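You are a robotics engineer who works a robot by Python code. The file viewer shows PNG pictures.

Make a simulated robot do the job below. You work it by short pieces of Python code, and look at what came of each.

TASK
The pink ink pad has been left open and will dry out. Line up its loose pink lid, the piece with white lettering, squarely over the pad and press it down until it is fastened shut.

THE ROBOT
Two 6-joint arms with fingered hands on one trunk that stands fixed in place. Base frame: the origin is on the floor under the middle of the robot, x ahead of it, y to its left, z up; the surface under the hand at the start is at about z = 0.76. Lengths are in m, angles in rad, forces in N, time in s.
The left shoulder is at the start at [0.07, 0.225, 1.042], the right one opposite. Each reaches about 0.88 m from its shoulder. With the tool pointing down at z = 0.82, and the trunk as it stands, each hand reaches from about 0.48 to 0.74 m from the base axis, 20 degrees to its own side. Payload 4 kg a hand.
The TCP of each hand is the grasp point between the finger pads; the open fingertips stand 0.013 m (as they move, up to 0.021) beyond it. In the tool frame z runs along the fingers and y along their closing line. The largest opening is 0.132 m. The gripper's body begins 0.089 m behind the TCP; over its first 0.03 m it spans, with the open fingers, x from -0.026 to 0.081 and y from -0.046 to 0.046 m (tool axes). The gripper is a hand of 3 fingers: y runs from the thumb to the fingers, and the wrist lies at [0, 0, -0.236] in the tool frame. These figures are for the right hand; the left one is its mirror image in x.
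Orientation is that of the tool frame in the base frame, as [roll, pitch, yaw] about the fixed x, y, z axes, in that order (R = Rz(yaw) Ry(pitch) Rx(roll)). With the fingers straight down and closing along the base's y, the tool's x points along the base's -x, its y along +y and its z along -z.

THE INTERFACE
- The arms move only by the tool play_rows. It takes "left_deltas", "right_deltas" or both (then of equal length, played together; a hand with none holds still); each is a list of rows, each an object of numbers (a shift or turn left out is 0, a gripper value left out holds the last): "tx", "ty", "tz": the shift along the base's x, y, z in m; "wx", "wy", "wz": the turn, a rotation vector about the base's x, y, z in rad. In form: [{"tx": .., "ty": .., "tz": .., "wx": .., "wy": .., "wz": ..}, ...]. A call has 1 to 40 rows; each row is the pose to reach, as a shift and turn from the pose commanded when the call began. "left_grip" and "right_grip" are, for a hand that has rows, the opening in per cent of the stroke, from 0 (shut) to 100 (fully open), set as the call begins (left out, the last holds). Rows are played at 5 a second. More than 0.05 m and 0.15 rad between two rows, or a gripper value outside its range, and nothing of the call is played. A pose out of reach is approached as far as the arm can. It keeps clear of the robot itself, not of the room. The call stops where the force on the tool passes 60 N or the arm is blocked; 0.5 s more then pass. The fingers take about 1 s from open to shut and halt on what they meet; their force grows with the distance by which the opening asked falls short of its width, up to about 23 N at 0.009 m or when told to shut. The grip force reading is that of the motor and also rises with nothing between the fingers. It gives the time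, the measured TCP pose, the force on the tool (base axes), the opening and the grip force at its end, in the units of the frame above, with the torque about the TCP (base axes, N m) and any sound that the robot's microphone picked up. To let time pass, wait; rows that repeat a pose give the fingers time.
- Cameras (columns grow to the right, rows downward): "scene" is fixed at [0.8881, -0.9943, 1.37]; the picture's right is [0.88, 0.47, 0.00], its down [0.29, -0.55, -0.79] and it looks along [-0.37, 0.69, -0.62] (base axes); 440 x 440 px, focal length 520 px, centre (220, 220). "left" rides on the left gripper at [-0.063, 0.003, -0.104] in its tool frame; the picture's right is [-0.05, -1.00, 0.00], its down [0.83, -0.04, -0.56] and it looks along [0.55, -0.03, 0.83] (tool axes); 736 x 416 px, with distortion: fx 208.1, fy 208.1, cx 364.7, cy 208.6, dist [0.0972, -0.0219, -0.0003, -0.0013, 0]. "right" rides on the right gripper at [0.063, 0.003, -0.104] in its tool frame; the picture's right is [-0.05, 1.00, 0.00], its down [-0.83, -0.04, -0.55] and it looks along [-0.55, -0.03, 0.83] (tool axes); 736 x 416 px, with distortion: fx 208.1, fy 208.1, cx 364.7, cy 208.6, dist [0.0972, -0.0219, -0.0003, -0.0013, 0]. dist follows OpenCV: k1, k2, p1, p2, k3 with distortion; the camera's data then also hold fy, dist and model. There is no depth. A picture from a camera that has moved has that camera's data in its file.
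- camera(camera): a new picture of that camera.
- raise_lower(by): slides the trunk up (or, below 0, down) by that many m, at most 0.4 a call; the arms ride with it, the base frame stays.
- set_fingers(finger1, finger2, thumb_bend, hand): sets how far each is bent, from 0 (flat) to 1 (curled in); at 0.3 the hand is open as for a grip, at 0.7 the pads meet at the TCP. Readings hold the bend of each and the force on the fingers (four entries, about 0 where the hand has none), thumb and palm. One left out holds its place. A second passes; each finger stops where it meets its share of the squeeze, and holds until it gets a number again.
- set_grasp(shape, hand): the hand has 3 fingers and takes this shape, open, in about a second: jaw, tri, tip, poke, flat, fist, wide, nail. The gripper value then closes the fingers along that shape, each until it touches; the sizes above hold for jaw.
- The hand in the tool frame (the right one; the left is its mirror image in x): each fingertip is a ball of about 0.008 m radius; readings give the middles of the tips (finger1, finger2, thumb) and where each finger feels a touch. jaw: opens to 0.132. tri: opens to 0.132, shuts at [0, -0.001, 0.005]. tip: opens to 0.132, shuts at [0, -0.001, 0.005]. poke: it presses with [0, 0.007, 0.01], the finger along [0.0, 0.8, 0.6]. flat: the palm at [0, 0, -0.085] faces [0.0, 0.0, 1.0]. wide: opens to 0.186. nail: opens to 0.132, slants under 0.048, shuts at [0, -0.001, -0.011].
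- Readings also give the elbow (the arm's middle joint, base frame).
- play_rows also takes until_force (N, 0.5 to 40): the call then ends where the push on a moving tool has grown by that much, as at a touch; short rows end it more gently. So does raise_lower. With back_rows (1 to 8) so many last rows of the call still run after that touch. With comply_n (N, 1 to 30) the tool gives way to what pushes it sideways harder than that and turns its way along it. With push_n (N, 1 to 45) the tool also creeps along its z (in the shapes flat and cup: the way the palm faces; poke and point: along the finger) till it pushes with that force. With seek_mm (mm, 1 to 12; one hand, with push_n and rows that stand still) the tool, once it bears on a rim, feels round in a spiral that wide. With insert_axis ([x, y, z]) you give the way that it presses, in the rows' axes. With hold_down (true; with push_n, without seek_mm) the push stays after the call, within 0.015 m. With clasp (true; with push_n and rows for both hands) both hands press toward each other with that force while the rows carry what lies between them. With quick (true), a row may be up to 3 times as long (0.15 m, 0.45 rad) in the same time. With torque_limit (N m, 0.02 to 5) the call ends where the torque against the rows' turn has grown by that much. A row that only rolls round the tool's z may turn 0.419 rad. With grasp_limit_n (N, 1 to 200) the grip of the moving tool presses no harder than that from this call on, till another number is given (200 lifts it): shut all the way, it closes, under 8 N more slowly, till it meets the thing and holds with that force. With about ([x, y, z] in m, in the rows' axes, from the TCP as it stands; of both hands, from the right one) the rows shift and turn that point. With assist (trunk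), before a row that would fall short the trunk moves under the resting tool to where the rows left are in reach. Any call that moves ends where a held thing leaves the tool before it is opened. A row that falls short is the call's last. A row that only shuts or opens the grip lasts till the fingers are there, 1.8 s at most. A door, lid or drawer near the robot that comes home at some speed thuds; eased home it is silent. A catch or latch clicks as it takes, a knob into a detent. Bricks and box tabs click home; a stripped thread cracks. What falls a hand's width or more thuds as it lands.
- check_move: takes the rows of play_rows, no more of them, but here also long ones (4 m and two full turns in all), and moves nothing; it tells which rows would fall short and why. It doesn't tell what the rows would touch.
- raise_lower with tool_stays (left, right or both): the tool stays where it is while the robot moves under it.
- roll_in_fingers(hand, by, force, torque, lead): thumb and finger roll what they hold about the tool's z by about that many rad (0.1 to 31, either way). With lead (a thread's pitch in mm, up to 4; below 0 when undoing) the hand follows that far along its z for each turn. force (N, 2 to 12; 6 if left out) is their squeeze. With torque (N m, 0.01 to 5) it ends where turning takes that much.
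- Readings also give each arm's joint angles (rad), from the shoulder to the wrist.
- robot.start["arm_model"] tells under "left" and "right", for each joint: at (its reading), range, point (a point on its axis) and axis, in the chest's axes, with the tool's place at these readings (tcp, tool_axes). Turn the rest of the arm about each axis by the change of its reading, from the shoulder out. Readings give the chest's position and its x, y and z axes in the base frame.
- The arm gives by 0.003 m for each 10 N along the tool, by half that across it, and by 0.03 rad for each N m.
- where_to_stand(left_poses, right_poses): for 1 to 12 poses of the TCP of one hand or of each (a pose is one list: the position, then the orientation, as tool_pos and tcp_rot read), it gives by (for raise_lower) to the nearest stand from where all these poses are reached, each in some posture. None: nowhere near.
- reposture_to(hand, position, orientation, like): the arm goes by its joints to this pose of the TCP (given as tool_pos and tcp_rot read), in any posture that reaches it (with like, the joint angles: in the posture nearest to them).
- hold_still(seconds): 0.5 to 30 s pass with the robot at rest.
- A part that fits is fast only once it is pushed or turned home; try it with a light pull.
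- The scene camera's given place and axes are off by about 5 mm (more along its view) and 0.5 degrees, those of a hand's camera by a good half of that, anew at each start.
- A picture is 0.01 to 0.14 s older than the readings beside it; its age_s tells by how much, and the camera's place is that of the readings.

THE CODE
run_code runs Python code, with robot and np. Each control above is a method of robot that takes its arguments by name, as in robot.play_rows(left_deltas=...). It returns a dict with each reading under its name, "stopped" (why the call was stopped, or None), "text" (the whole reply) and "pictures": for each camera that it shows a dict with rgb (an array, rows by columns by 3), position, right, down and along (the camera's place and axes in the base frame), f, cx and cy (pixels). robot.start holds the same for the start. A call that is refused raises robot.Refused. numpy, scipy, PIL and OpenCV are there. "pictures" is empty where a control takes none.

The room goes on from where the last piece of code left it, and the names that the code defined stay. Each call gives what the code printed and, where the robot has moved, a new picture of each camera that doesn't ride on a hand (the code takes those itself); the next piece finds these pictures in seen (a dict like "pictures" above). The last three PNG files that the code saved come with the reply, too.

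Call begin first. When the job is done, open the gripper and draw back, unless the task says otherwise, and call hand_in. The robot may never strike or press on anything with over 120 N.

Request:
begin()

```text
The code runs in /workdir/runs/start0.
time: 0.0
left_tool_pos: [0.6605, 0.2247, 0.9379]
left_tcp_rot: [3.141, -0.003, 3.141]
left_contact_force: [0.3, 0.9, 0.1]
left_moment: [-0.01, 0.02, 0.0]
left_opening: 0.1316
left_gripper_force: 0.0
left_shape: jaw
left_bend: [0.3, 0.3, 0.3]
left_finger forces: [0.1, 0.0, 0.1, 0.0, 0.0, 0.0]
left_fingertips: [[-0.0122, 0.0742, 0.0052], [0.0116, 0.0739, 0.005], [-0.0002, -0.0749, 0.0036]]
left_joint angles: [2.334, 0.0, 0.0, 1.035, 0.0, -1.281, 1.571]
left_elbow: [0.324, 0.2233, 1.24]
right_tool_pos: [0.6605, -0.225, 0.9388]
right_tcp_rot: [3.141, -0.002, -3.141]
right_contact_force: [-0.2, -0.8, 0.6]
right_moment: [0.01, 0.01, -0.01]
right_opening: 0.1321
right_gripper_force: 0.0
right_shape: jaw
right_bend: [0.3, 0.3, 0.3]
right_finger forces: [0.1, 0.0, 0.0, 0.1, 0.0, 0.1]
right_fingertips: [[0.012, 0.0745, 0.0044], [-0.0118, 0.075, 0.0045], [0.0002, -0.0753, 0.0041]]
right_joint angles: [2.335, 0.0, 0.0, 1.033, 0.0, -1.285, -1.571]
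right_elbow: [0.3237, -0.2245, 1.2439]
trunk travel left (down, up): [-0.575, 0.265]
chest position: [0.0196, 0.0003, 1.0417]
chest axes: [[0.9998, 0.0, -0.0192], [0.0, 1.0, 0.0], [0.0192, 0.0, 0.9998]]
at 0 s; pictures: scene
```

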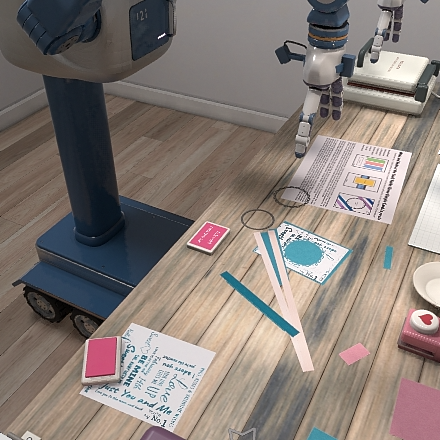

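```python
from PIL import Image
import cv2
print(robot.start.keys())
def save(p,name,scale=1,crop=None):
    im=Image.fromarray(p['rgb'])
    if crop: im=im.crop(crop)
    if scale!=1: im=im.resize((int(im.width*scale),int(im.height*scale)),Image.LANCZOS)
    im.save(name)
s=robot.camera(camera='scene')['pictures']['scene']
print({k:v for k,v in s.items() if k!='rgb'})
save(s,'scene.png',2.5)
r=robot.camera(camera='right')['pictures']['right']
print({k:v for k,v in r.items() if k!='rgb'})
save(r,'right.png',1.5)
l=robot.camera(camera='left')['pictures']['left']
save(l,'left.png',1.5)
print(robot.start['arm_model'])
```

```text
dict_keys(['stopped', 'text', 'time', 'left_tool_pos', 'left_tcp_rot', 'left_contact_force', 'left_moment', 'left_opening', 'left_gripper_force', 'left_shape', 'left_bend', 'left_finger forces', 'left_fingertips', 'left_joint angles', 'left_elbow', 'right_tool_pos', 'right_tcp_rot', 'right_contact_force', 'right_moment', 'right_opening', 'right_gripper_force', 'right_shape', 'right_bend', 'right_finger forces', 'right_fingertips', 'right_joint angles', 'right_elbow', 'trunk travel left (down, up)', 'chest position', 'chest axes', 'pictures', 'arm_model'])
{'position': array([ 0.8881, -0.9943,  1.37  ]), 'right': array([0.8805, 0.4741, 0.    ]), 'down': array([ 0.2937, -0.5455, -0.785 ]), 'along': array([-0.3722,  0.6911, -0.6195]), 'f': 519.7, 'cx': 220.0, 'cy': 220.0, 'age_s': 0.104}
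{'position': array([ 0.5984, -0.2238,  1.0435]), 'right': array([ 5.310e-02,  9.986e-01, -6.000e-04]), 'down': array([ 0.8314, -0.0439,  0.5541]), 'along': array([ 0.5532, -0.03  , -0.8325]), 'f': 208.1, 'cx': 364.7, 'cy': 208.6, 'fy': 208.1, 'dist': array([ 0.0972, -0.0219, -0.0003, -0.0013,  0.    ]), 'model': 'radial', 'age_s': 0.042}
{'left': {'at': [2.33351, 0.0, 0.0, 1.03481, -0.00017, -1.28142, 1.5708], 'range': [[-1.15192, 2.96706], [-0.40143, 2.56563], [0.0, 0.0], [0.03491, 2.51327], [-2.86234, 2.86234], [-2.00713, 2.00713], [-3.00197, 3.00197]], 'point': [[0.0499, 0.155, 0.0014], [0.0499, 0.225, 0.0014], [0.1186, 0.225, 0.0696], [0.3, 0.225, 0.2074], [0.4058, 0.225, 0.211], [0.6148, 0.225, 0.157], [0.6168, 0.225, 0.102]], 'axis': [[0.0, -1.0, 0.0], [-0.7046, 0.0, 0.7096], [0.0, 0.0, 0.0], [0.0, 1.0, 0.0], [-0.9682, 0.0, 0.2502], [0.0, -1.0, -0.0001], [-0.0364, -0.0001, 0.9993]], 'slides': [False, False, False, False, False, False, False], 'tcp': [0.6234, 0.225, -0.0792], 'tool_axes': [[-0.9993, 0.0, -0.0364], [0.0, 1.0, 0.0001], [0.0364, 0.0001, -0.9993]]}, 'right': {'at': [2.33525, 0.0, 0.0, 1.03411, 0.0, -1.28404, -1.5708], 'range': [[-1.15192, 2.96706], [-0.40143, 2.56563], [0.0, 0.0], [0.03491, 2.51327], [-2.86234, 2.86234], [-2.00713, 2.00713], [-3.00197, 3.00197]], 'point': [[0.0499, -0.155, 0.0014], [0.0499, -0.225, 0.0014], [0.1185, -0.225, 0.0697], [0.2996, -0.225, 0.2078], [0.4055, -0.225, 0.2117], [0.6146, -0.225, 0.1582], [0.6166, -0.225, 0.1033]], 'axis': [[0.0, -1.0, 0.0], [0.7059, 0.0, -0.7083], [0.0, 0.0, 0.0], [0.0, 1.0, 0.0], [0.9688, 0.0, -0.2478], [0.0, -1.0, 0.0], [0.0364, 0.0, -0.9993]], 'slides': [False, False, False, False, False, False, False], 'tcp': [0.6232, -0.225, -0.078], 'tool_axes': [[-0.9993, 0.0, -0.0364], [0.0, 1.0, 0.0], [0.0364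, 0.0, -0.9993]]}}
at 0 s; pictures: scene.png, right.png, left.png
```

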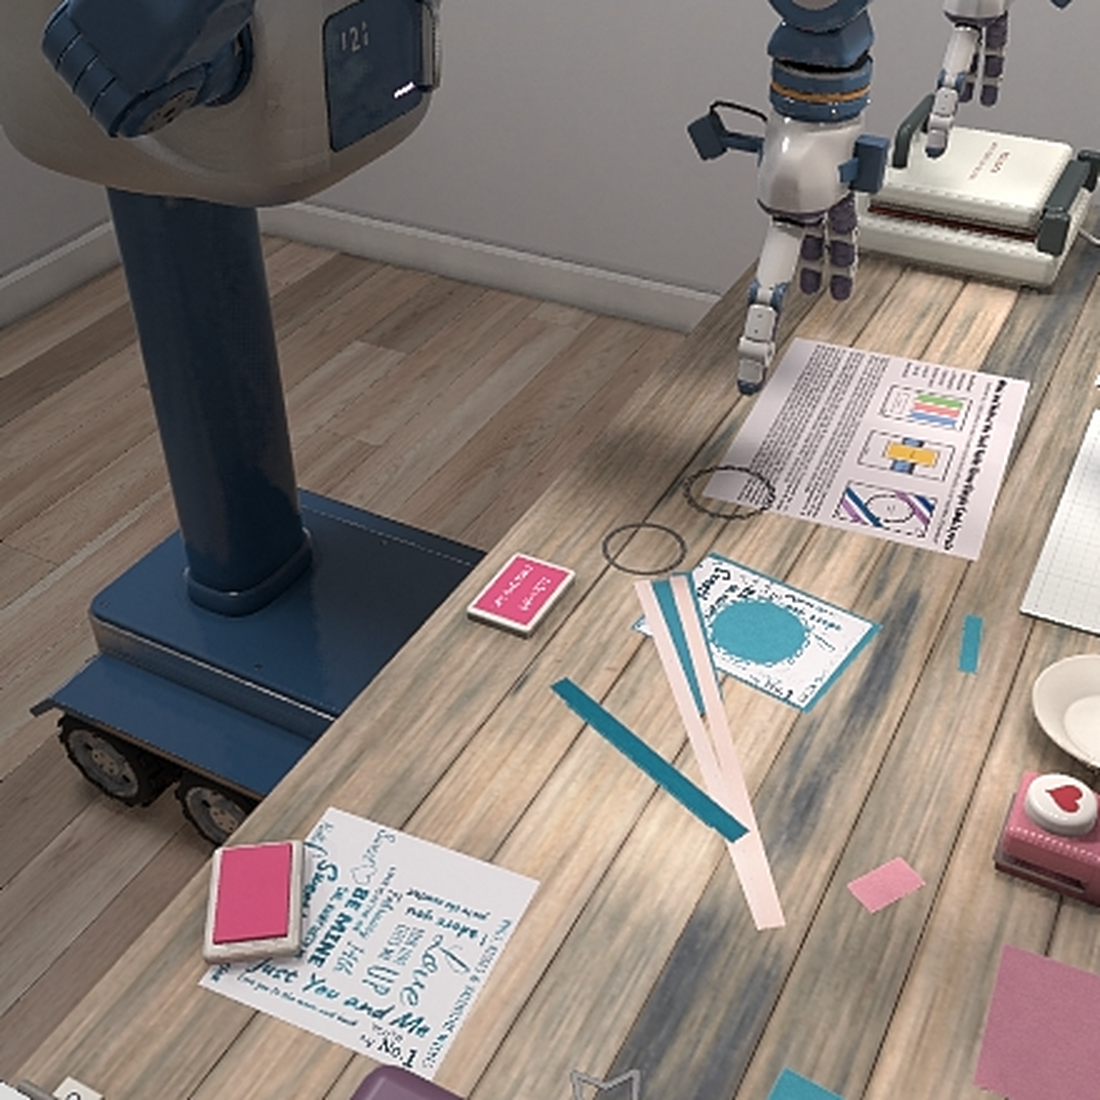

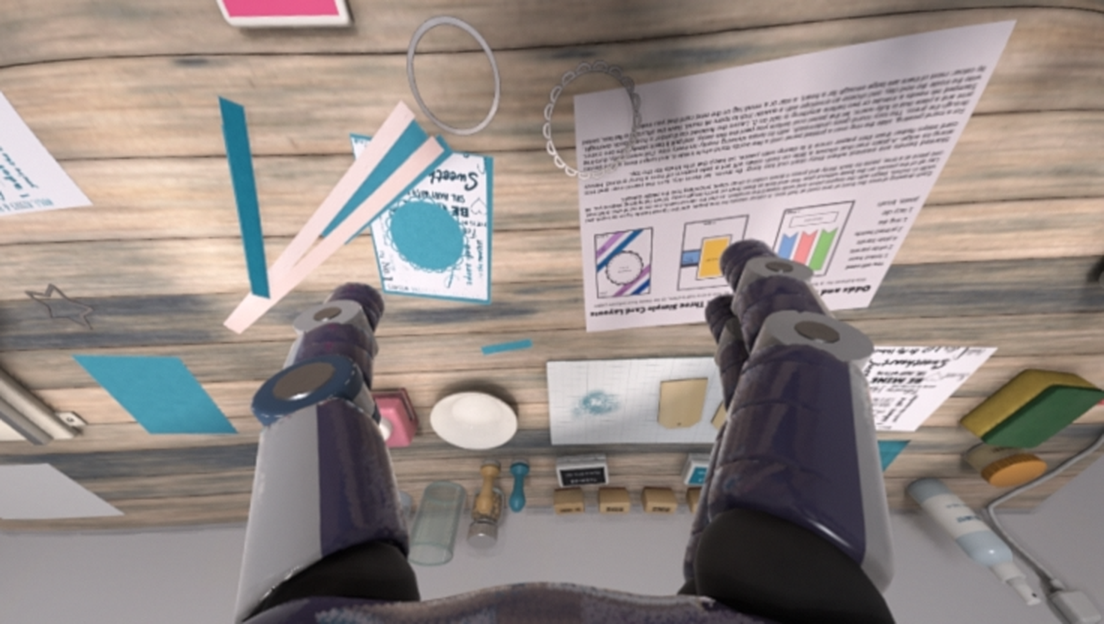

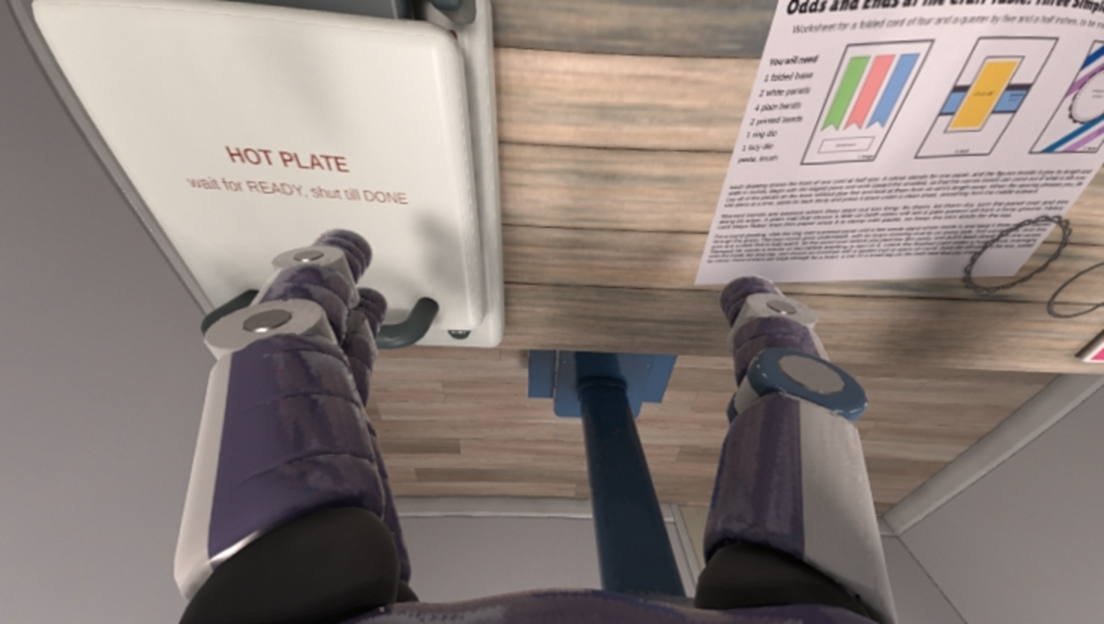

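```python
from scipy.spatial.transform import Rotation as Rot
def ray(p,u,v):
    if 'dist' in p:
        K=np.array([[p['f'],0,p['cx']],[0,p['fy'],p['cy']],[0,0,1.]])
        xy=cv2.undistortPointsIter(np.array([[[u,v]]],float),K,np.array(p['dist'],float),None,None,(cv2.TERM_CRITERIA_COUNT|cv2.TERM_CRITERIA_EPS,100,1e-10))[0,0]
    else:
        xy=np.array([(u-p['cx'])/p['f'],(v-p['cy'])/p['f']])
    return xy[0]*np.array(p['right'])+xy[1]*np.array(p['down'])+np.array(p['along'])
def onz(p,u,v,z):
    d=ray(p,u,v); o=np.array(p['position']); return o+d*(z-o[2])/d[2]
def proj(p,X):
    X=np.atleast_2d(X)-np.array(p['position'])
    x=X@np.array(p['right']);y=X@np.array(p['down']);z=X@np.array(p['along'])
    x=x/z;y=y/z
    if 'dist' in p:
        k1,k2,p1,p2,k3=p['dist']; r2=x*x+y*y; f=1+k1*r2+k2*r2*r2+k3*r2**3
        x,y=x*f+2*p1*x*y+p2*(r2+2*x*x), y*f+p1*(r2+2*y*y)+2*p2*x*y
    return np.stack([x*p['f']+p['cx'],y*p.get('fy',p['f'])+p['cy']],-1)
for nm,pts,z in [('lid',[(517,552),(575,570),(527,630),(468,612)],0.768),('pad',[(217,848),(293,843),(290,936),(212,943)],0.778)]:
    P=np.array([onz(s,u/2.5,v/2.5,z) for u,v in pts]); print(nm,P.round(4),P.mean(0), np.linalg.norm(P-np.roll(P,1,0),axis=1))
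save(s,'a.png',10,(175,205,245,265))
save(s,'b.png',10,(70,325,140,395))
```

```text
lid [[ 0.5059 -0.3365  0.768 ]
 [ 0.5538 -0.3349  0.768 ]
 [ 0.5548 -0.4092  0.768 ]
 [ 0.509  -0.4123  0.768 ]] [ 0.53086496 -0.37321594  0.768     ] [0.07582818 0.04795373 0.07429901 0.04599033]
pad [[ 0.4953 -0.6652  0.778 ]
 [ 0.5313 -0.6418  0.778 ]
 [ 0.568  -0.6929  0.778 ]
 [ 0.5341 -0.7161  0.778 ]] [ 0.53215255 -0.67898595  0.778     ] [0.06397083 0.04290572 0.06291008 0.04102137]
at 0 s; pictures: a.png, b.png
```

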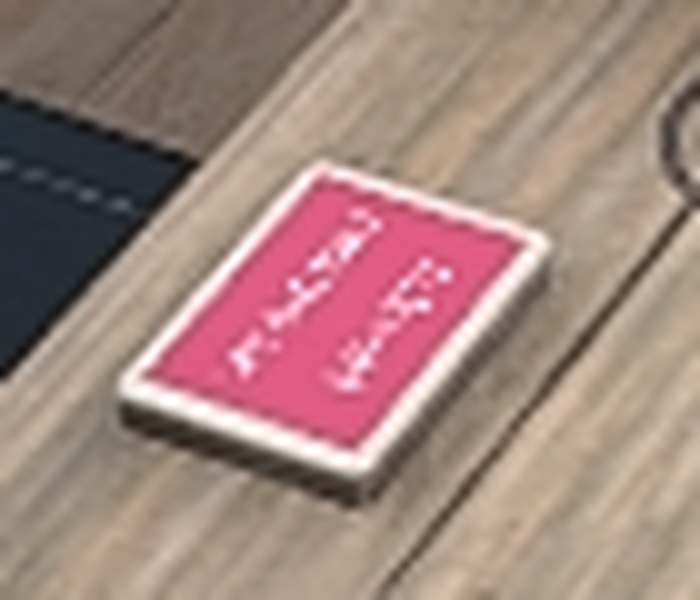

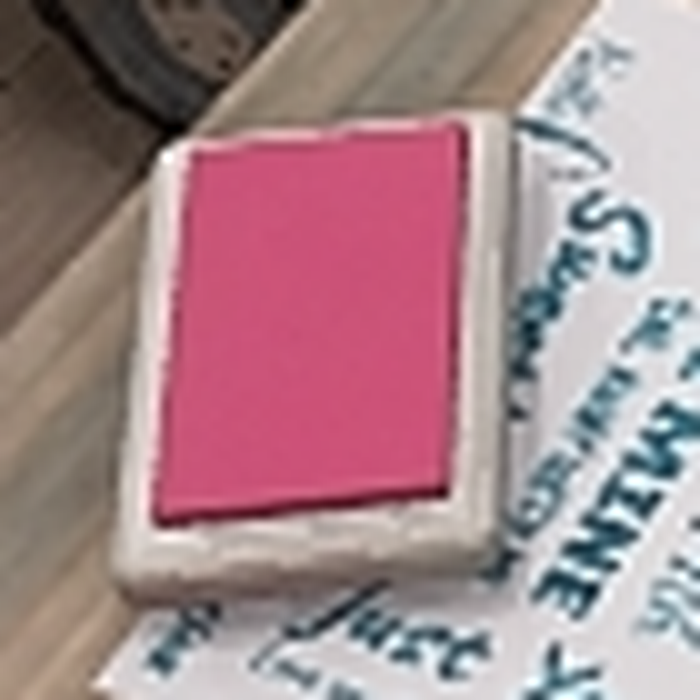

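```python
def Rm(rpy): return Rot.from_euler('xyz',rpy).as_matrix()
def Rdown(yaw): return Rot.from_euler('z',yaw).as_matrix()@np.diag([-1.,1,-1])
def rpy(R): return Rot.from_matrix(R).as_euler('xyz')
for yaw in [0,np.pi/2,-np.pi/2,np.pi]:
    poses=[[0.531,-0.373,0.77,*rpy(Rdown(yaw))],[0.531,-0.373,0.86,*rpy(Rdown(yaw))],[0.532,-0.679,0.78,*rpy(Rdown(yaw+0.62))],[0.532,-0.679,0.86,*rpy(Rdown(yaw+0.62))]]
    poses=[[float(x) for x in p] for p in poses]
    print(yaw, robot.where_to_stand(right_poses=poses)['text'])
last=robot.start
cmdP=np.array(last['right_tool_pos']); cmdR=Rm(last['right_tcp_rot'])
def rows_to(P,R,step=0.03,astep=0.1,n=None,P0=None,R0=None):
    P0=cmdP if P0 is None else P0; R0=cmdR if R0 is None else R0
    d=np.array(P)-P0; w=Rot.from_matrix(R@R0.T).as_rotvec()
    if n is None: n=int(max(1,np.ceil(np.linalg.norm(d)/step),np.ceil(np.linalg.norm(w)/astep)))
    return [dict(zip(['tx','ty','tz','wx','wy','wz'],[float(x) for x in np.r_[d,w]*(i+1)/n])) for i in range(n)]
print(robot.check_move(right_deltas=rows_to([0.531,-0.373,0.88],Rdown(0)))['text'])
```

```text
0 by: None
1.5707963267948966 by: None
-1.5707963267948966 by: None
3.141592653589793 by: None
every row is in reach
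right fingertips at the last pose, as now bent (base frame): [[0.517, -0.299, 0.876], [0.541, -0.299, 0.876], [0.529, -0.448, 0.877]]
at 0 s; pictures: scene
```

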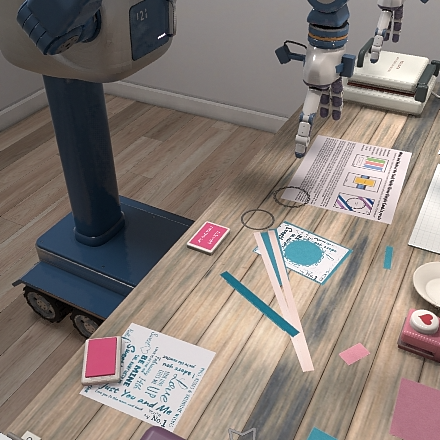

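```python
for nm,P,dy in [('lid',[0.531,-0.373,0.77],0),('lidup',[0.531,-0.373,0.86],0),('pad',[0.532,-0.679,0.78],0.62),('padup',[0.532,-0.679,0.82],0.62)]:
  for yaw in [0,np.pi/2,-np.pi/2,np.pi]:
    poses=[[float(x) for x in [*P,*rpy(Rdown(yaw+dy))]]]
    print(nm,round(yaw,2), robot.where_to_stand(right_poses=poses)['text'])
for yaw in [0,np.pi/2,-np.pi/2]:
    print(yaw,robot.check_move(right_deltas=rows_to([0.532,-0.679,0.79],Rdown(yaw+0.62),n=10))['text'])
```

```text
lid 0 by: 0.0
lid 1.57 by: 0.0
lid -1.57 by: 0.0
lid 3.14 by: 0.0
lidup 0 by: 0.0
lidup 1.57 by: 0.0
lidup -1.57 by: 0.0
lidup 3.14 by: 0.0
pad 0 by: None
pad 1.57 by: None
pad -1.57 by: None
pad 3.14 by: None
padup 0 by: None
padup 1.57 by: None
padup -1.57 by: None
padup 3.14 by: None
0 right hand would fall short: row 10 (row 10: the arm is stretched; short by 0.006 m and 0.0 rad; no clear posture reaches the last pose from here; it does with the tool turned by [-0.209, -0.157, 0.0] rad about the base axes; with assist the robot looks for a place from which the rows are in reach)
right fingertips at the last pose, as now bent (base frame): [[0.477, -0.626, 0.786], [0.497, -0.612, 0.786], [0.574, -0.74, 0.787]]
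1.5707963267948966 right hand would fall short: row 6, 7, 8, 9, 10 (row 6: joint 6 at its end (1 is at the shoulder); short by 0.026 m and 0.122 rad; no clear posture reaches the last pose from here; it does with the tool turned by [-0.209, -0.157, 0.0] rad about the base axes; with assist the robot looks for a place from which the rows are in reach)
right fingertips at the last pose, as now bent (base frame): [[0.477, -0.732, 0.786], [0.463, -0.712, 0.786], [0.591, -0.635, 0.787]]
-1.5707963267948966 right hand would fall short: row 10 (row 10: the arm is stretched; short by 0.004 m and 0.0 rad; no clear posture reaches the last pose from here; it does with the tool turned by [-0.035, -0.262, 0.0] rad about the base axes; with assist the robot looks for a place from which the rows are in reach)
right fingertips at the last pose, as now bent (base frame): [[0.583, -0.626, 0.786], [0.597, -0.646, 0.786], [0.469, -0.723, 0.787]]
at 0 s; pictures: scene
```

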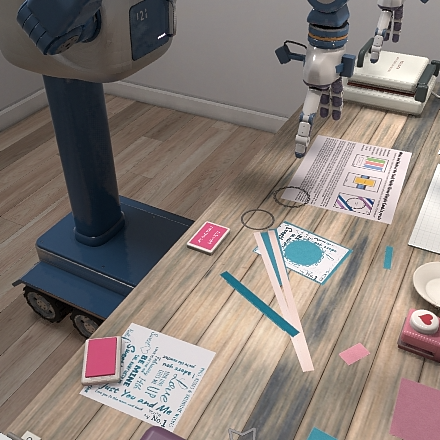

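```python
def st(r):
    print('t',r['time'],'stop',r['stopped'],'pos',r['right_tool_pos'],'rot',r['right_tcp_rot'],'F',r['right_contact_force'],'M',r['right_moment'],'open',r['right_opening'],'gf',r['right_gripper_force'])
def go(P,R=None,step=0.03,astep=0.1,n=None,hold=0,**kw):
    global cmdP,cmdR,last
    R=cmdR if R is None else R
    rows=rows_to(P,R,step,astep,n)
    rows+= [rows[-1]]*hold
    r=robot.play_rows(right_deltas=rows,**kw)
    last=r
    if r['stopped'] is None and 'push_n' not in kw and 'comply_n' not in kw:
        cmdP=np.array(P,float); cmdR=R
    else:
        cmdP=np.array(r['right_tool_pos']); cmdR=Rm(r['right_tcp_rot'])
    st(r)
    return r
pics={}
def snap(name,scale=1.5,cam='right'):
    p=robot.camera(camera=cam)['pictures'][cam]; pics[name]=p; p['P']=np.array(last['right_tool_pos']); p['R']=Rm(last['right_tcp_rot'])
    save(p,name+'.png',scale); return p
r=go([0.531,-0.373,0.87],Rdown(0),hold=2)
print(r['text'])
snap('l1')
r=go([0.50,-0.373,0.82],Rdown(0),hold=2)
snap('l2')
```

```text
t 2.8 stop None pos [0.5282, -0.3703, 0.8717] rot [-3.139, 0.004, -3.138] F [0.4, -0.7, -0.5] M [0.0, -0.03, -0.03] open 0.1321 gf 0.1
time: 2.8
left_tool_pos: [0.66, 0.2245, 0.9382]
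left_tcp_rot: [3.141, -0.005, 3.141]
left_contact_force: [0.1, -0.6, 0.3]
left_mean force: [0.04, 0.25, -0.21]
left_moment: [0.02, 0.04, -0.05]
left_opening: 0.1316
left_gripper_force: 0.0
left_shape: jaw
left_bend: [0.3, 0.3, 0.3]
left_finger forces: [0.0, 0.1, 0.0, 0.0, 0.1, 0.0]
left_fingertips: [[-0.0122, 0.0742, 0.0052], [0.0116, 0.0739, 0.005], [-0.0002, -0.0749, 0.0036]]
left_joint angles: [2.334, 0.0, 0.0, 1.033, 0.0, -1.285, 1.571]
left_elbow: [0.324, 0.2233, 1.24]
right_tool_pos: [0.5282, -0.3703, 0.8717]
right_tcp_rot: [-3.139, 0.004, -3.138]
right_contact_force: [0.4, -0.7, -0.5]
right_mean force: [-0.25, -0.24, -0.01]
right_moment: [0.0, -0.03, -0.03]
right_opening: 0.1321
right_gripper_force: 0.1
right_shape: jaw
right_bend: [0.3, 0.3, 0.3]
right_finger forces: [0.1, 0.0, 0.1, 0.1, 0.1, 0.1]
right_fingertips: [[0.012, 0.0745, 0.0044], [-0.0118, 0.075, 0.0045], [0.0002, -0.0753, 0.0041]]
right_joint angles: [2.649, 0.489, 0.0, 1.703, -0.532, -0.939, -1.496]
right_elbow: [0.2299, -0.3786, 1.2796]
right joints allow a turn about the tool's z of: [4.538, -1.396]
trunk travel left (down, up): [-0.575, 0.265]
chest position: [0.0193, 0.0001, 1.0417]
chest axes: [[0.9998, 0.0, -0.0189], [0.0, 1.0, 0.0002], [0.0189, -0.0002, 0.9998]]
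t 3.7 stop None pos [0.4975, -0.3707, 0.8205] rot [-3.139, 0.005, -3.138] F [0.0, -0.5, 0.5] M [-0.01, 0.0, 0.0] open 0.1321 gf 0.1
at 4 s; pictures: scene, l1.png, l2.png
```

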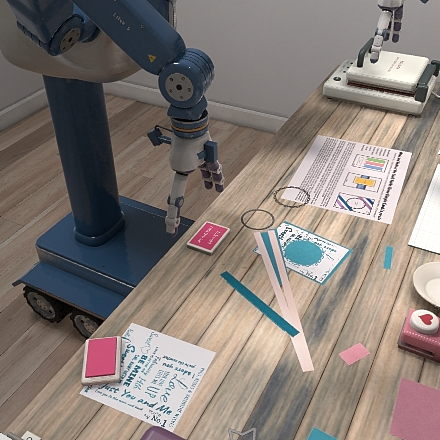

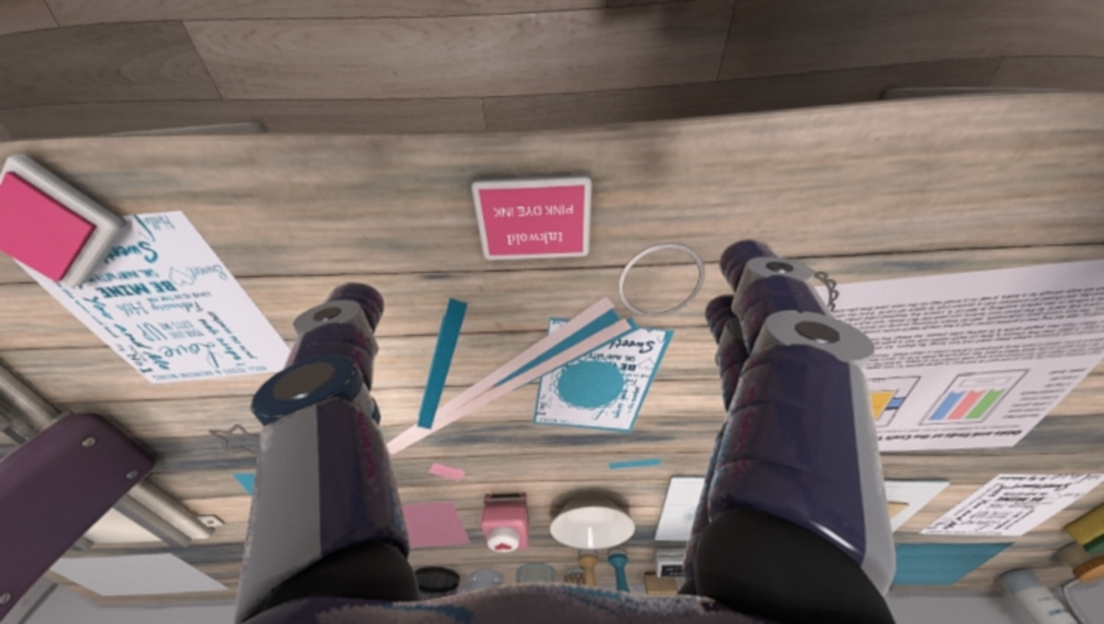

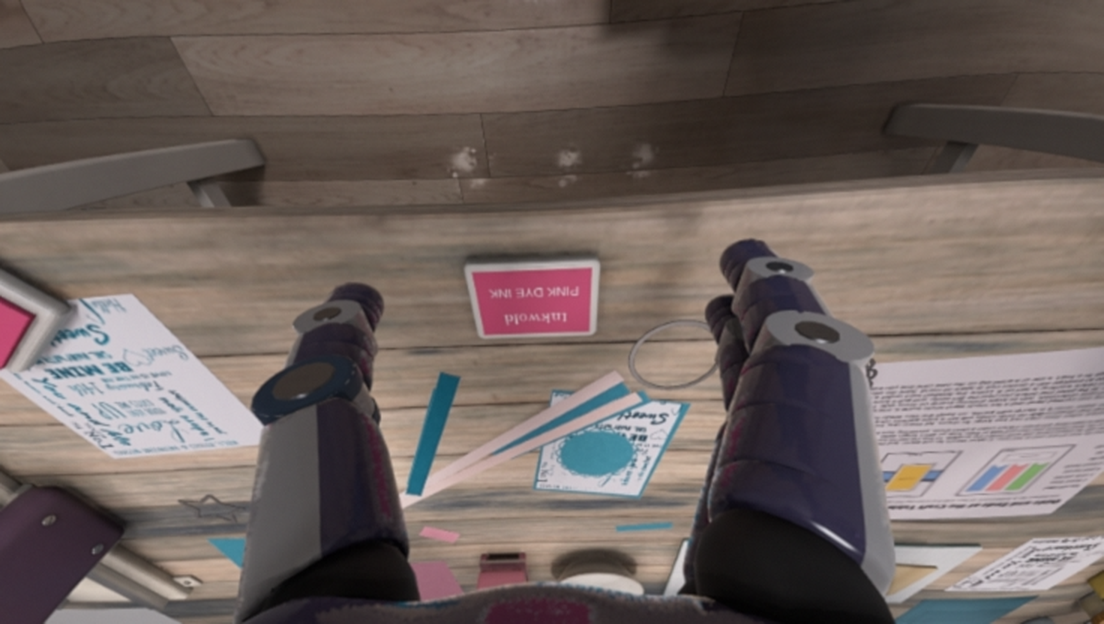

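```python
def goc(P,R=None,**kw):
    # go, then correct the residual from the measured pose
    global cmdP,cmdR
    cmdP=np.array(last['right_tool_pos']); cmdR=Rm(last['right_tcp_rot'])
    return go(P,R,**kw)
r=goc([0.55,-0.373,0.805],Rdown(0),hold=3)
snap('l3')
r=goc([0.531,-0.373,0.83],Rdown(-0.8),hold=3)
snap('l4')
r=goc([0.531,-0.385,0.805],Rdown(-np.pi/2),hold=3)
snap('l5')
```

```text
t 4.8 stop None pos [0.5507, -0.3737, 0.8057] rot [3.138, 0.002, -3.141] F [0.1, 1.1, 0.1] M [0.01, -0.03, -0.02] open 0.1321 gf 0.2
t 7.3 stop None pos [0.5316, -0.3741, 0.8305] rot [-3.14, -0.005, 2.338] F [0.2, 0.0, 0.0] M [-0.03, -0.03, -0.01] open 0.1321 gf 0.1
t 9.8 stop None pos [0.5297, -0.3846, 0.8043] rot [-3.139, 0.003, 1.569] F [0.2, -0.2, 0.4] M [0.04, 0.02, 0.0] open 0.1321 gf 0.0
at 10 s; pictures: scene, l3.png, l4.png, l5.png
```

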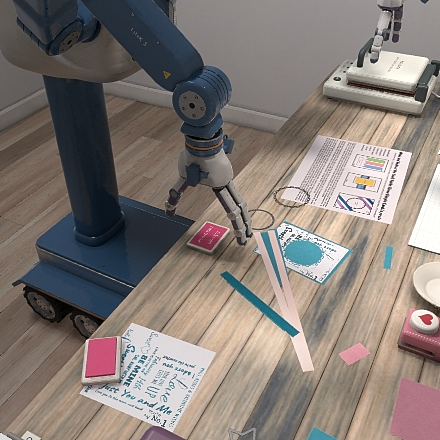

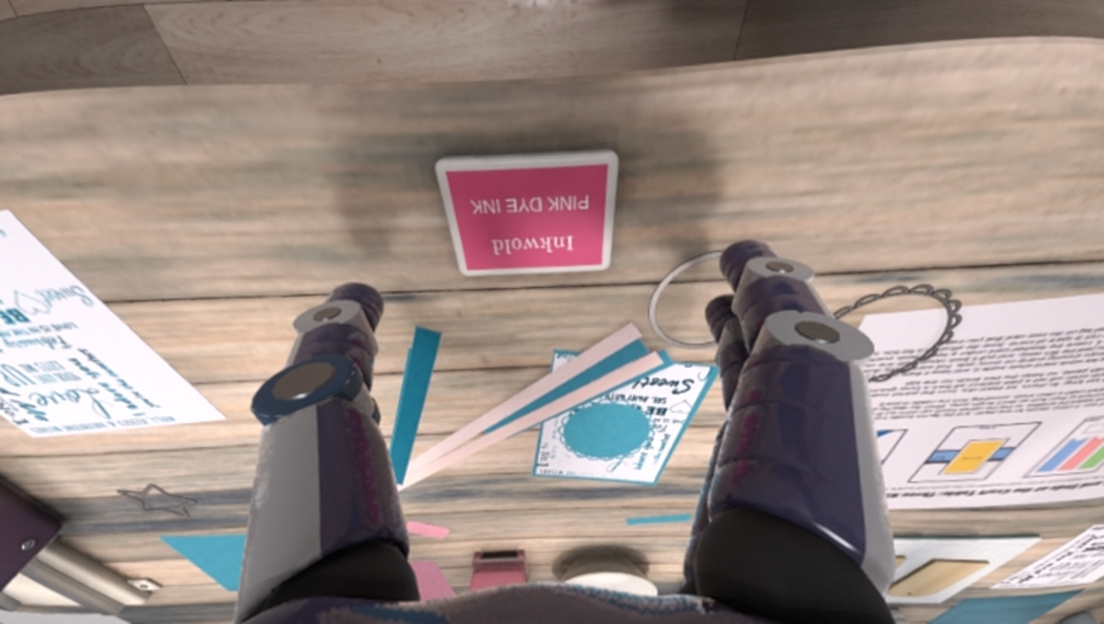

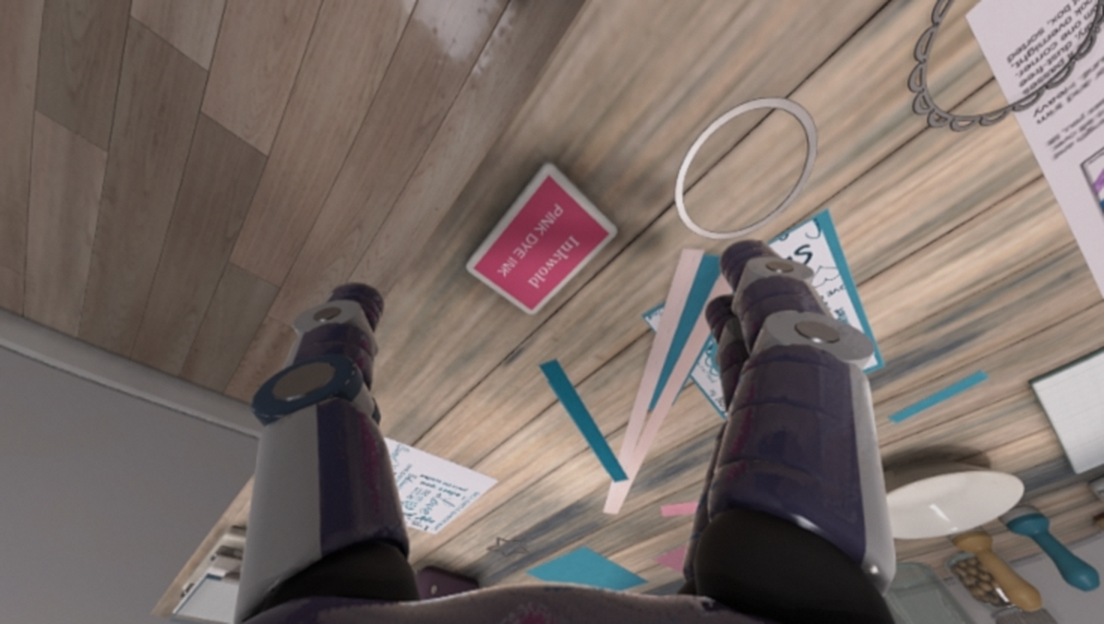

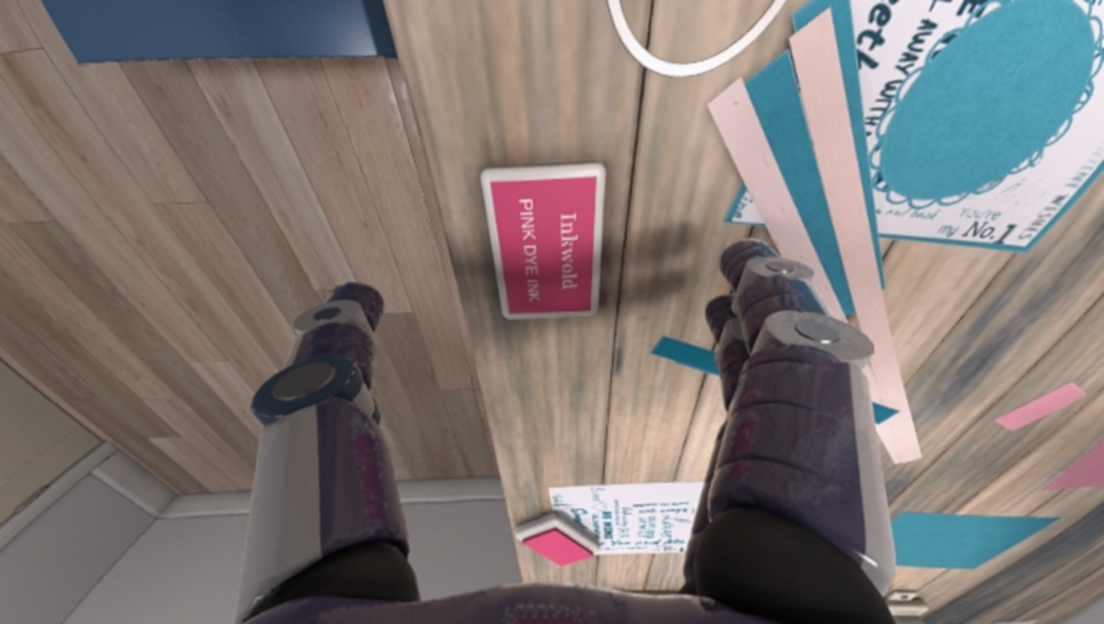

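```python
yp=-np.pi/2+0.62
ul=np.array([np.cos(yp),np.sin(yp),0]); us=np.array([-np.sin(yp),np.cos(yp),0])
pc=np.array([0.532,-0.679,0])
def Rtilt(yaw,t):  # lean so that fingers point outward along the yaw direction
    return Rot.from_euler('z',yaw).as_matrix()@Rot.from_euler('y',-t).as_matrix()@np.diag([-1.,1,-1])
print(Rtilt(yp,0.2)[:,2])
r=goc([0.531,-0.42,0.84],Rdown(-np.pi/2),hold=0)
r=go(pc-0.07*ul+[0,0,0.83],Rdown(yp),hold=3)
snap('p1')
r=goc(pc-0.0*ul+[0,0,0.82],Rtilt(yp,0.15),hold=3)
snap('p2'); print(r['right_joint angles'])
r=goc(pc-0.025*ul+[0,0,0.82],Rdown(0.3),hold=3)
snap('p3'); print(r['right_joint angles'])
```

```text
[ 0.11543387 -0.16169269 -0.98006658]
t 10.7 stop None pos [0.5294, -0.4214, 0.8391] rot [-3.142, -0.003, 1.57] F [0.2, 0.8, 0.0] M [-0.03, -0.04, -0.03] open 0.1321 gf 0.0
t 13.4 stop None pos [0.4932, -0.6214, 0.8298] rot [3.137, -0.003, 2.192] F [0.0, 0.5, -0.1] M [-0.01, -0.02, 0.0] open 0.1321 gf 0.0
t 14.7 stop None pos [0.5296, -0.6795, 0.8199] rot [-3.138, 0.145, 2.189] F [-0.4, 0.0, 0.4] M [-0.02, -0.02, 0.02] open 0.1321 gf 0.1
[2.306, 0.916, 0.0, 0.927, -0.663, -1.07, -1.126]
t 18.1 stop None pos [0.5179, -0.6597, 0.8195] rot [3.131, 0.006, -2.839] F [0.2, -0.4, -0.1] M [0.01, 0.02, -0.01] open 0.1321 gf 0.0
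[2.218, 0.888, 0.0, 0.808, -0.494, -1.241, -2.48]
at 18 s; pictures: scene, p1.png, p2.png, p3.png
```

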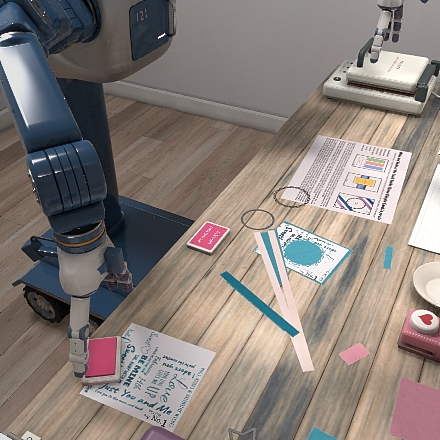

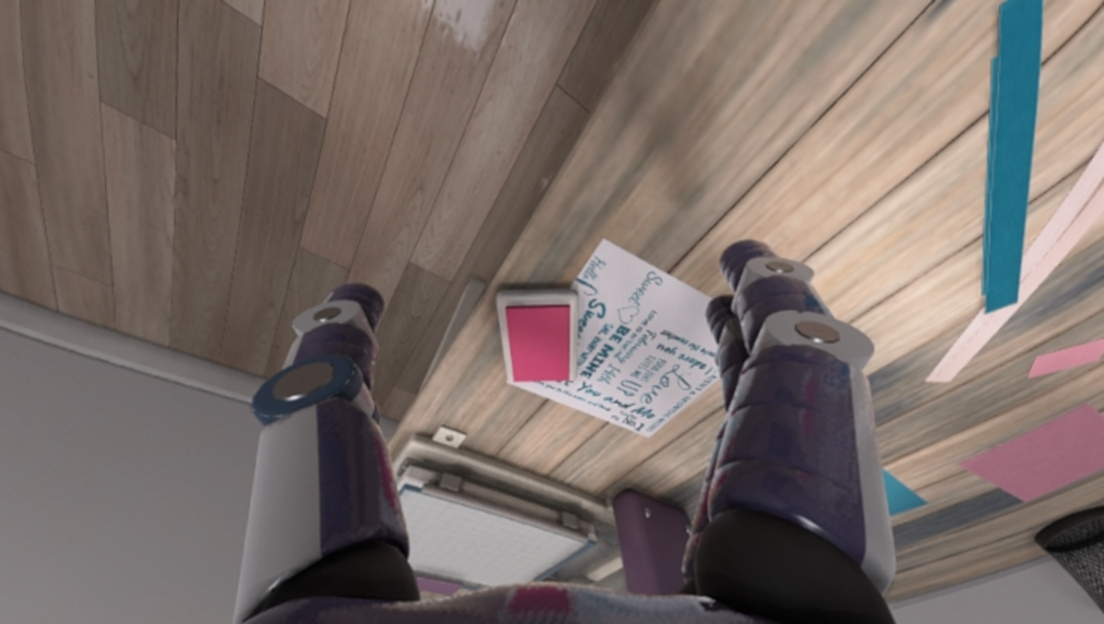

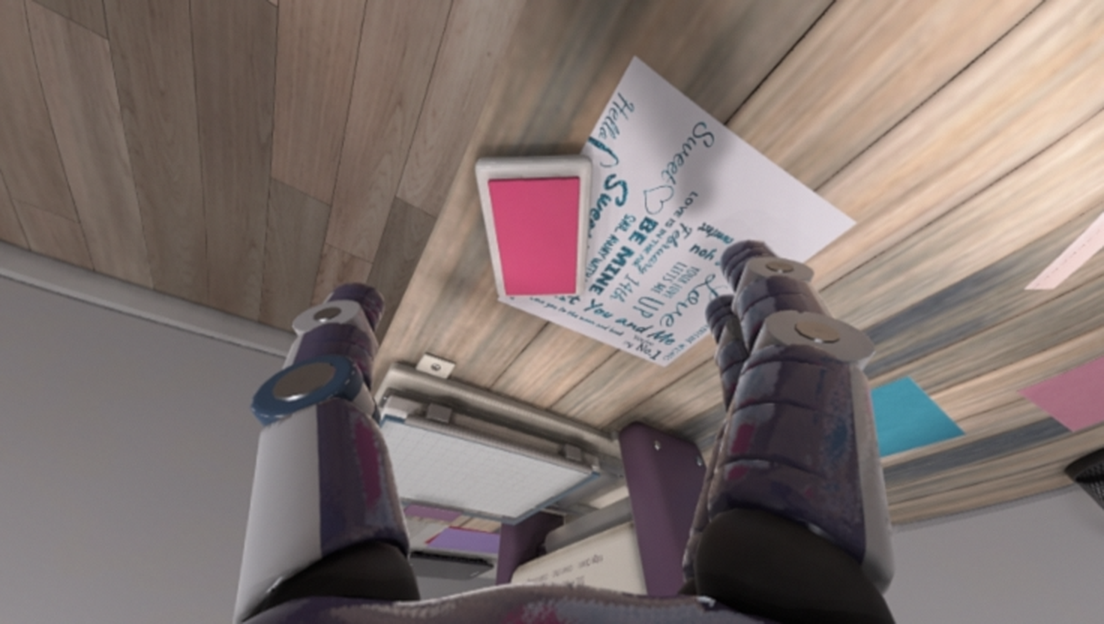

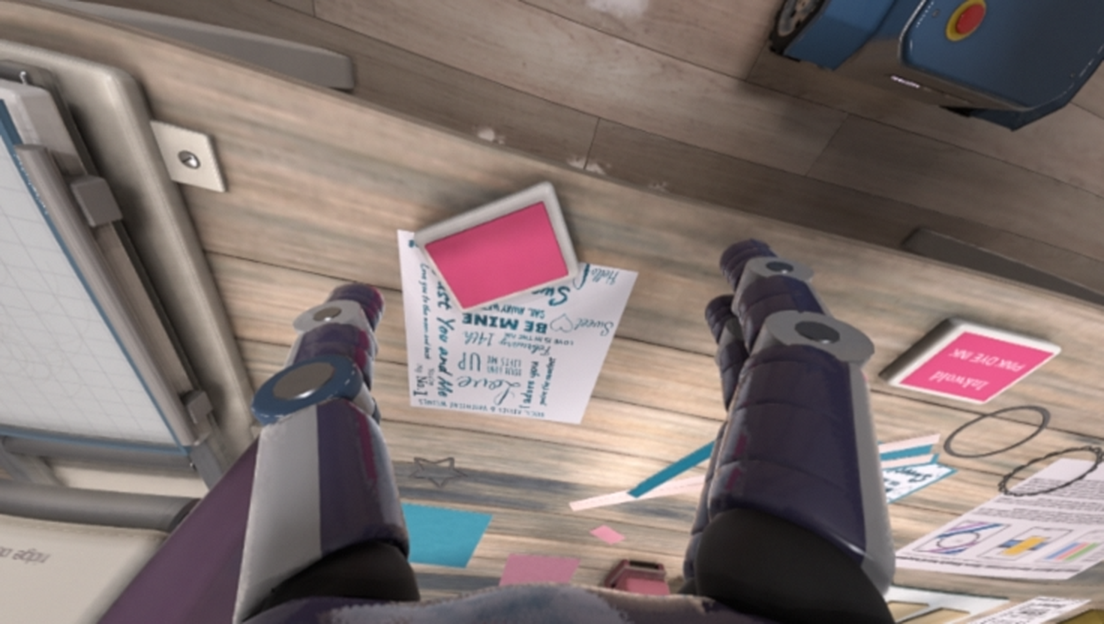

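```python
def crop(name,box,sc):
    return Image.fromarray(pics[name]['rgb']).crop(box).resize((int((box[2]-box[0])*sc),int((box[3]-box[1])*sc)),Image.BICUBIC)
def sheet(ims,name,cols=2):
    w=max(i.width for i in ims);h=max(i.height for i in ims)
    rows=(len(ims)+cols-1)//cols
    S=Image.new('RGB',(w*cols,h*rows))
    for k,i in enumerate(ims): S.paste(i,((k%cols)*w,(k//cols)*h))
    S.save(name)
sheet([crop('p1',(315,180,405,270),7),crop('p2',(300,95,420,215),5.25),crop('p3',(265,105,395,215),5),crop('l1',(0,95,100,200),6)],'a.png')
sheet([crop('p3',(585,195,715,285),5),crop('l2',(300,155,410,240),6),crop('l3',(285,90,420,190),4.8),crop('l5',(330,330,410,390),8)],'b.png')
```

```text
at 18 s; pictures: a.png, b.png
```

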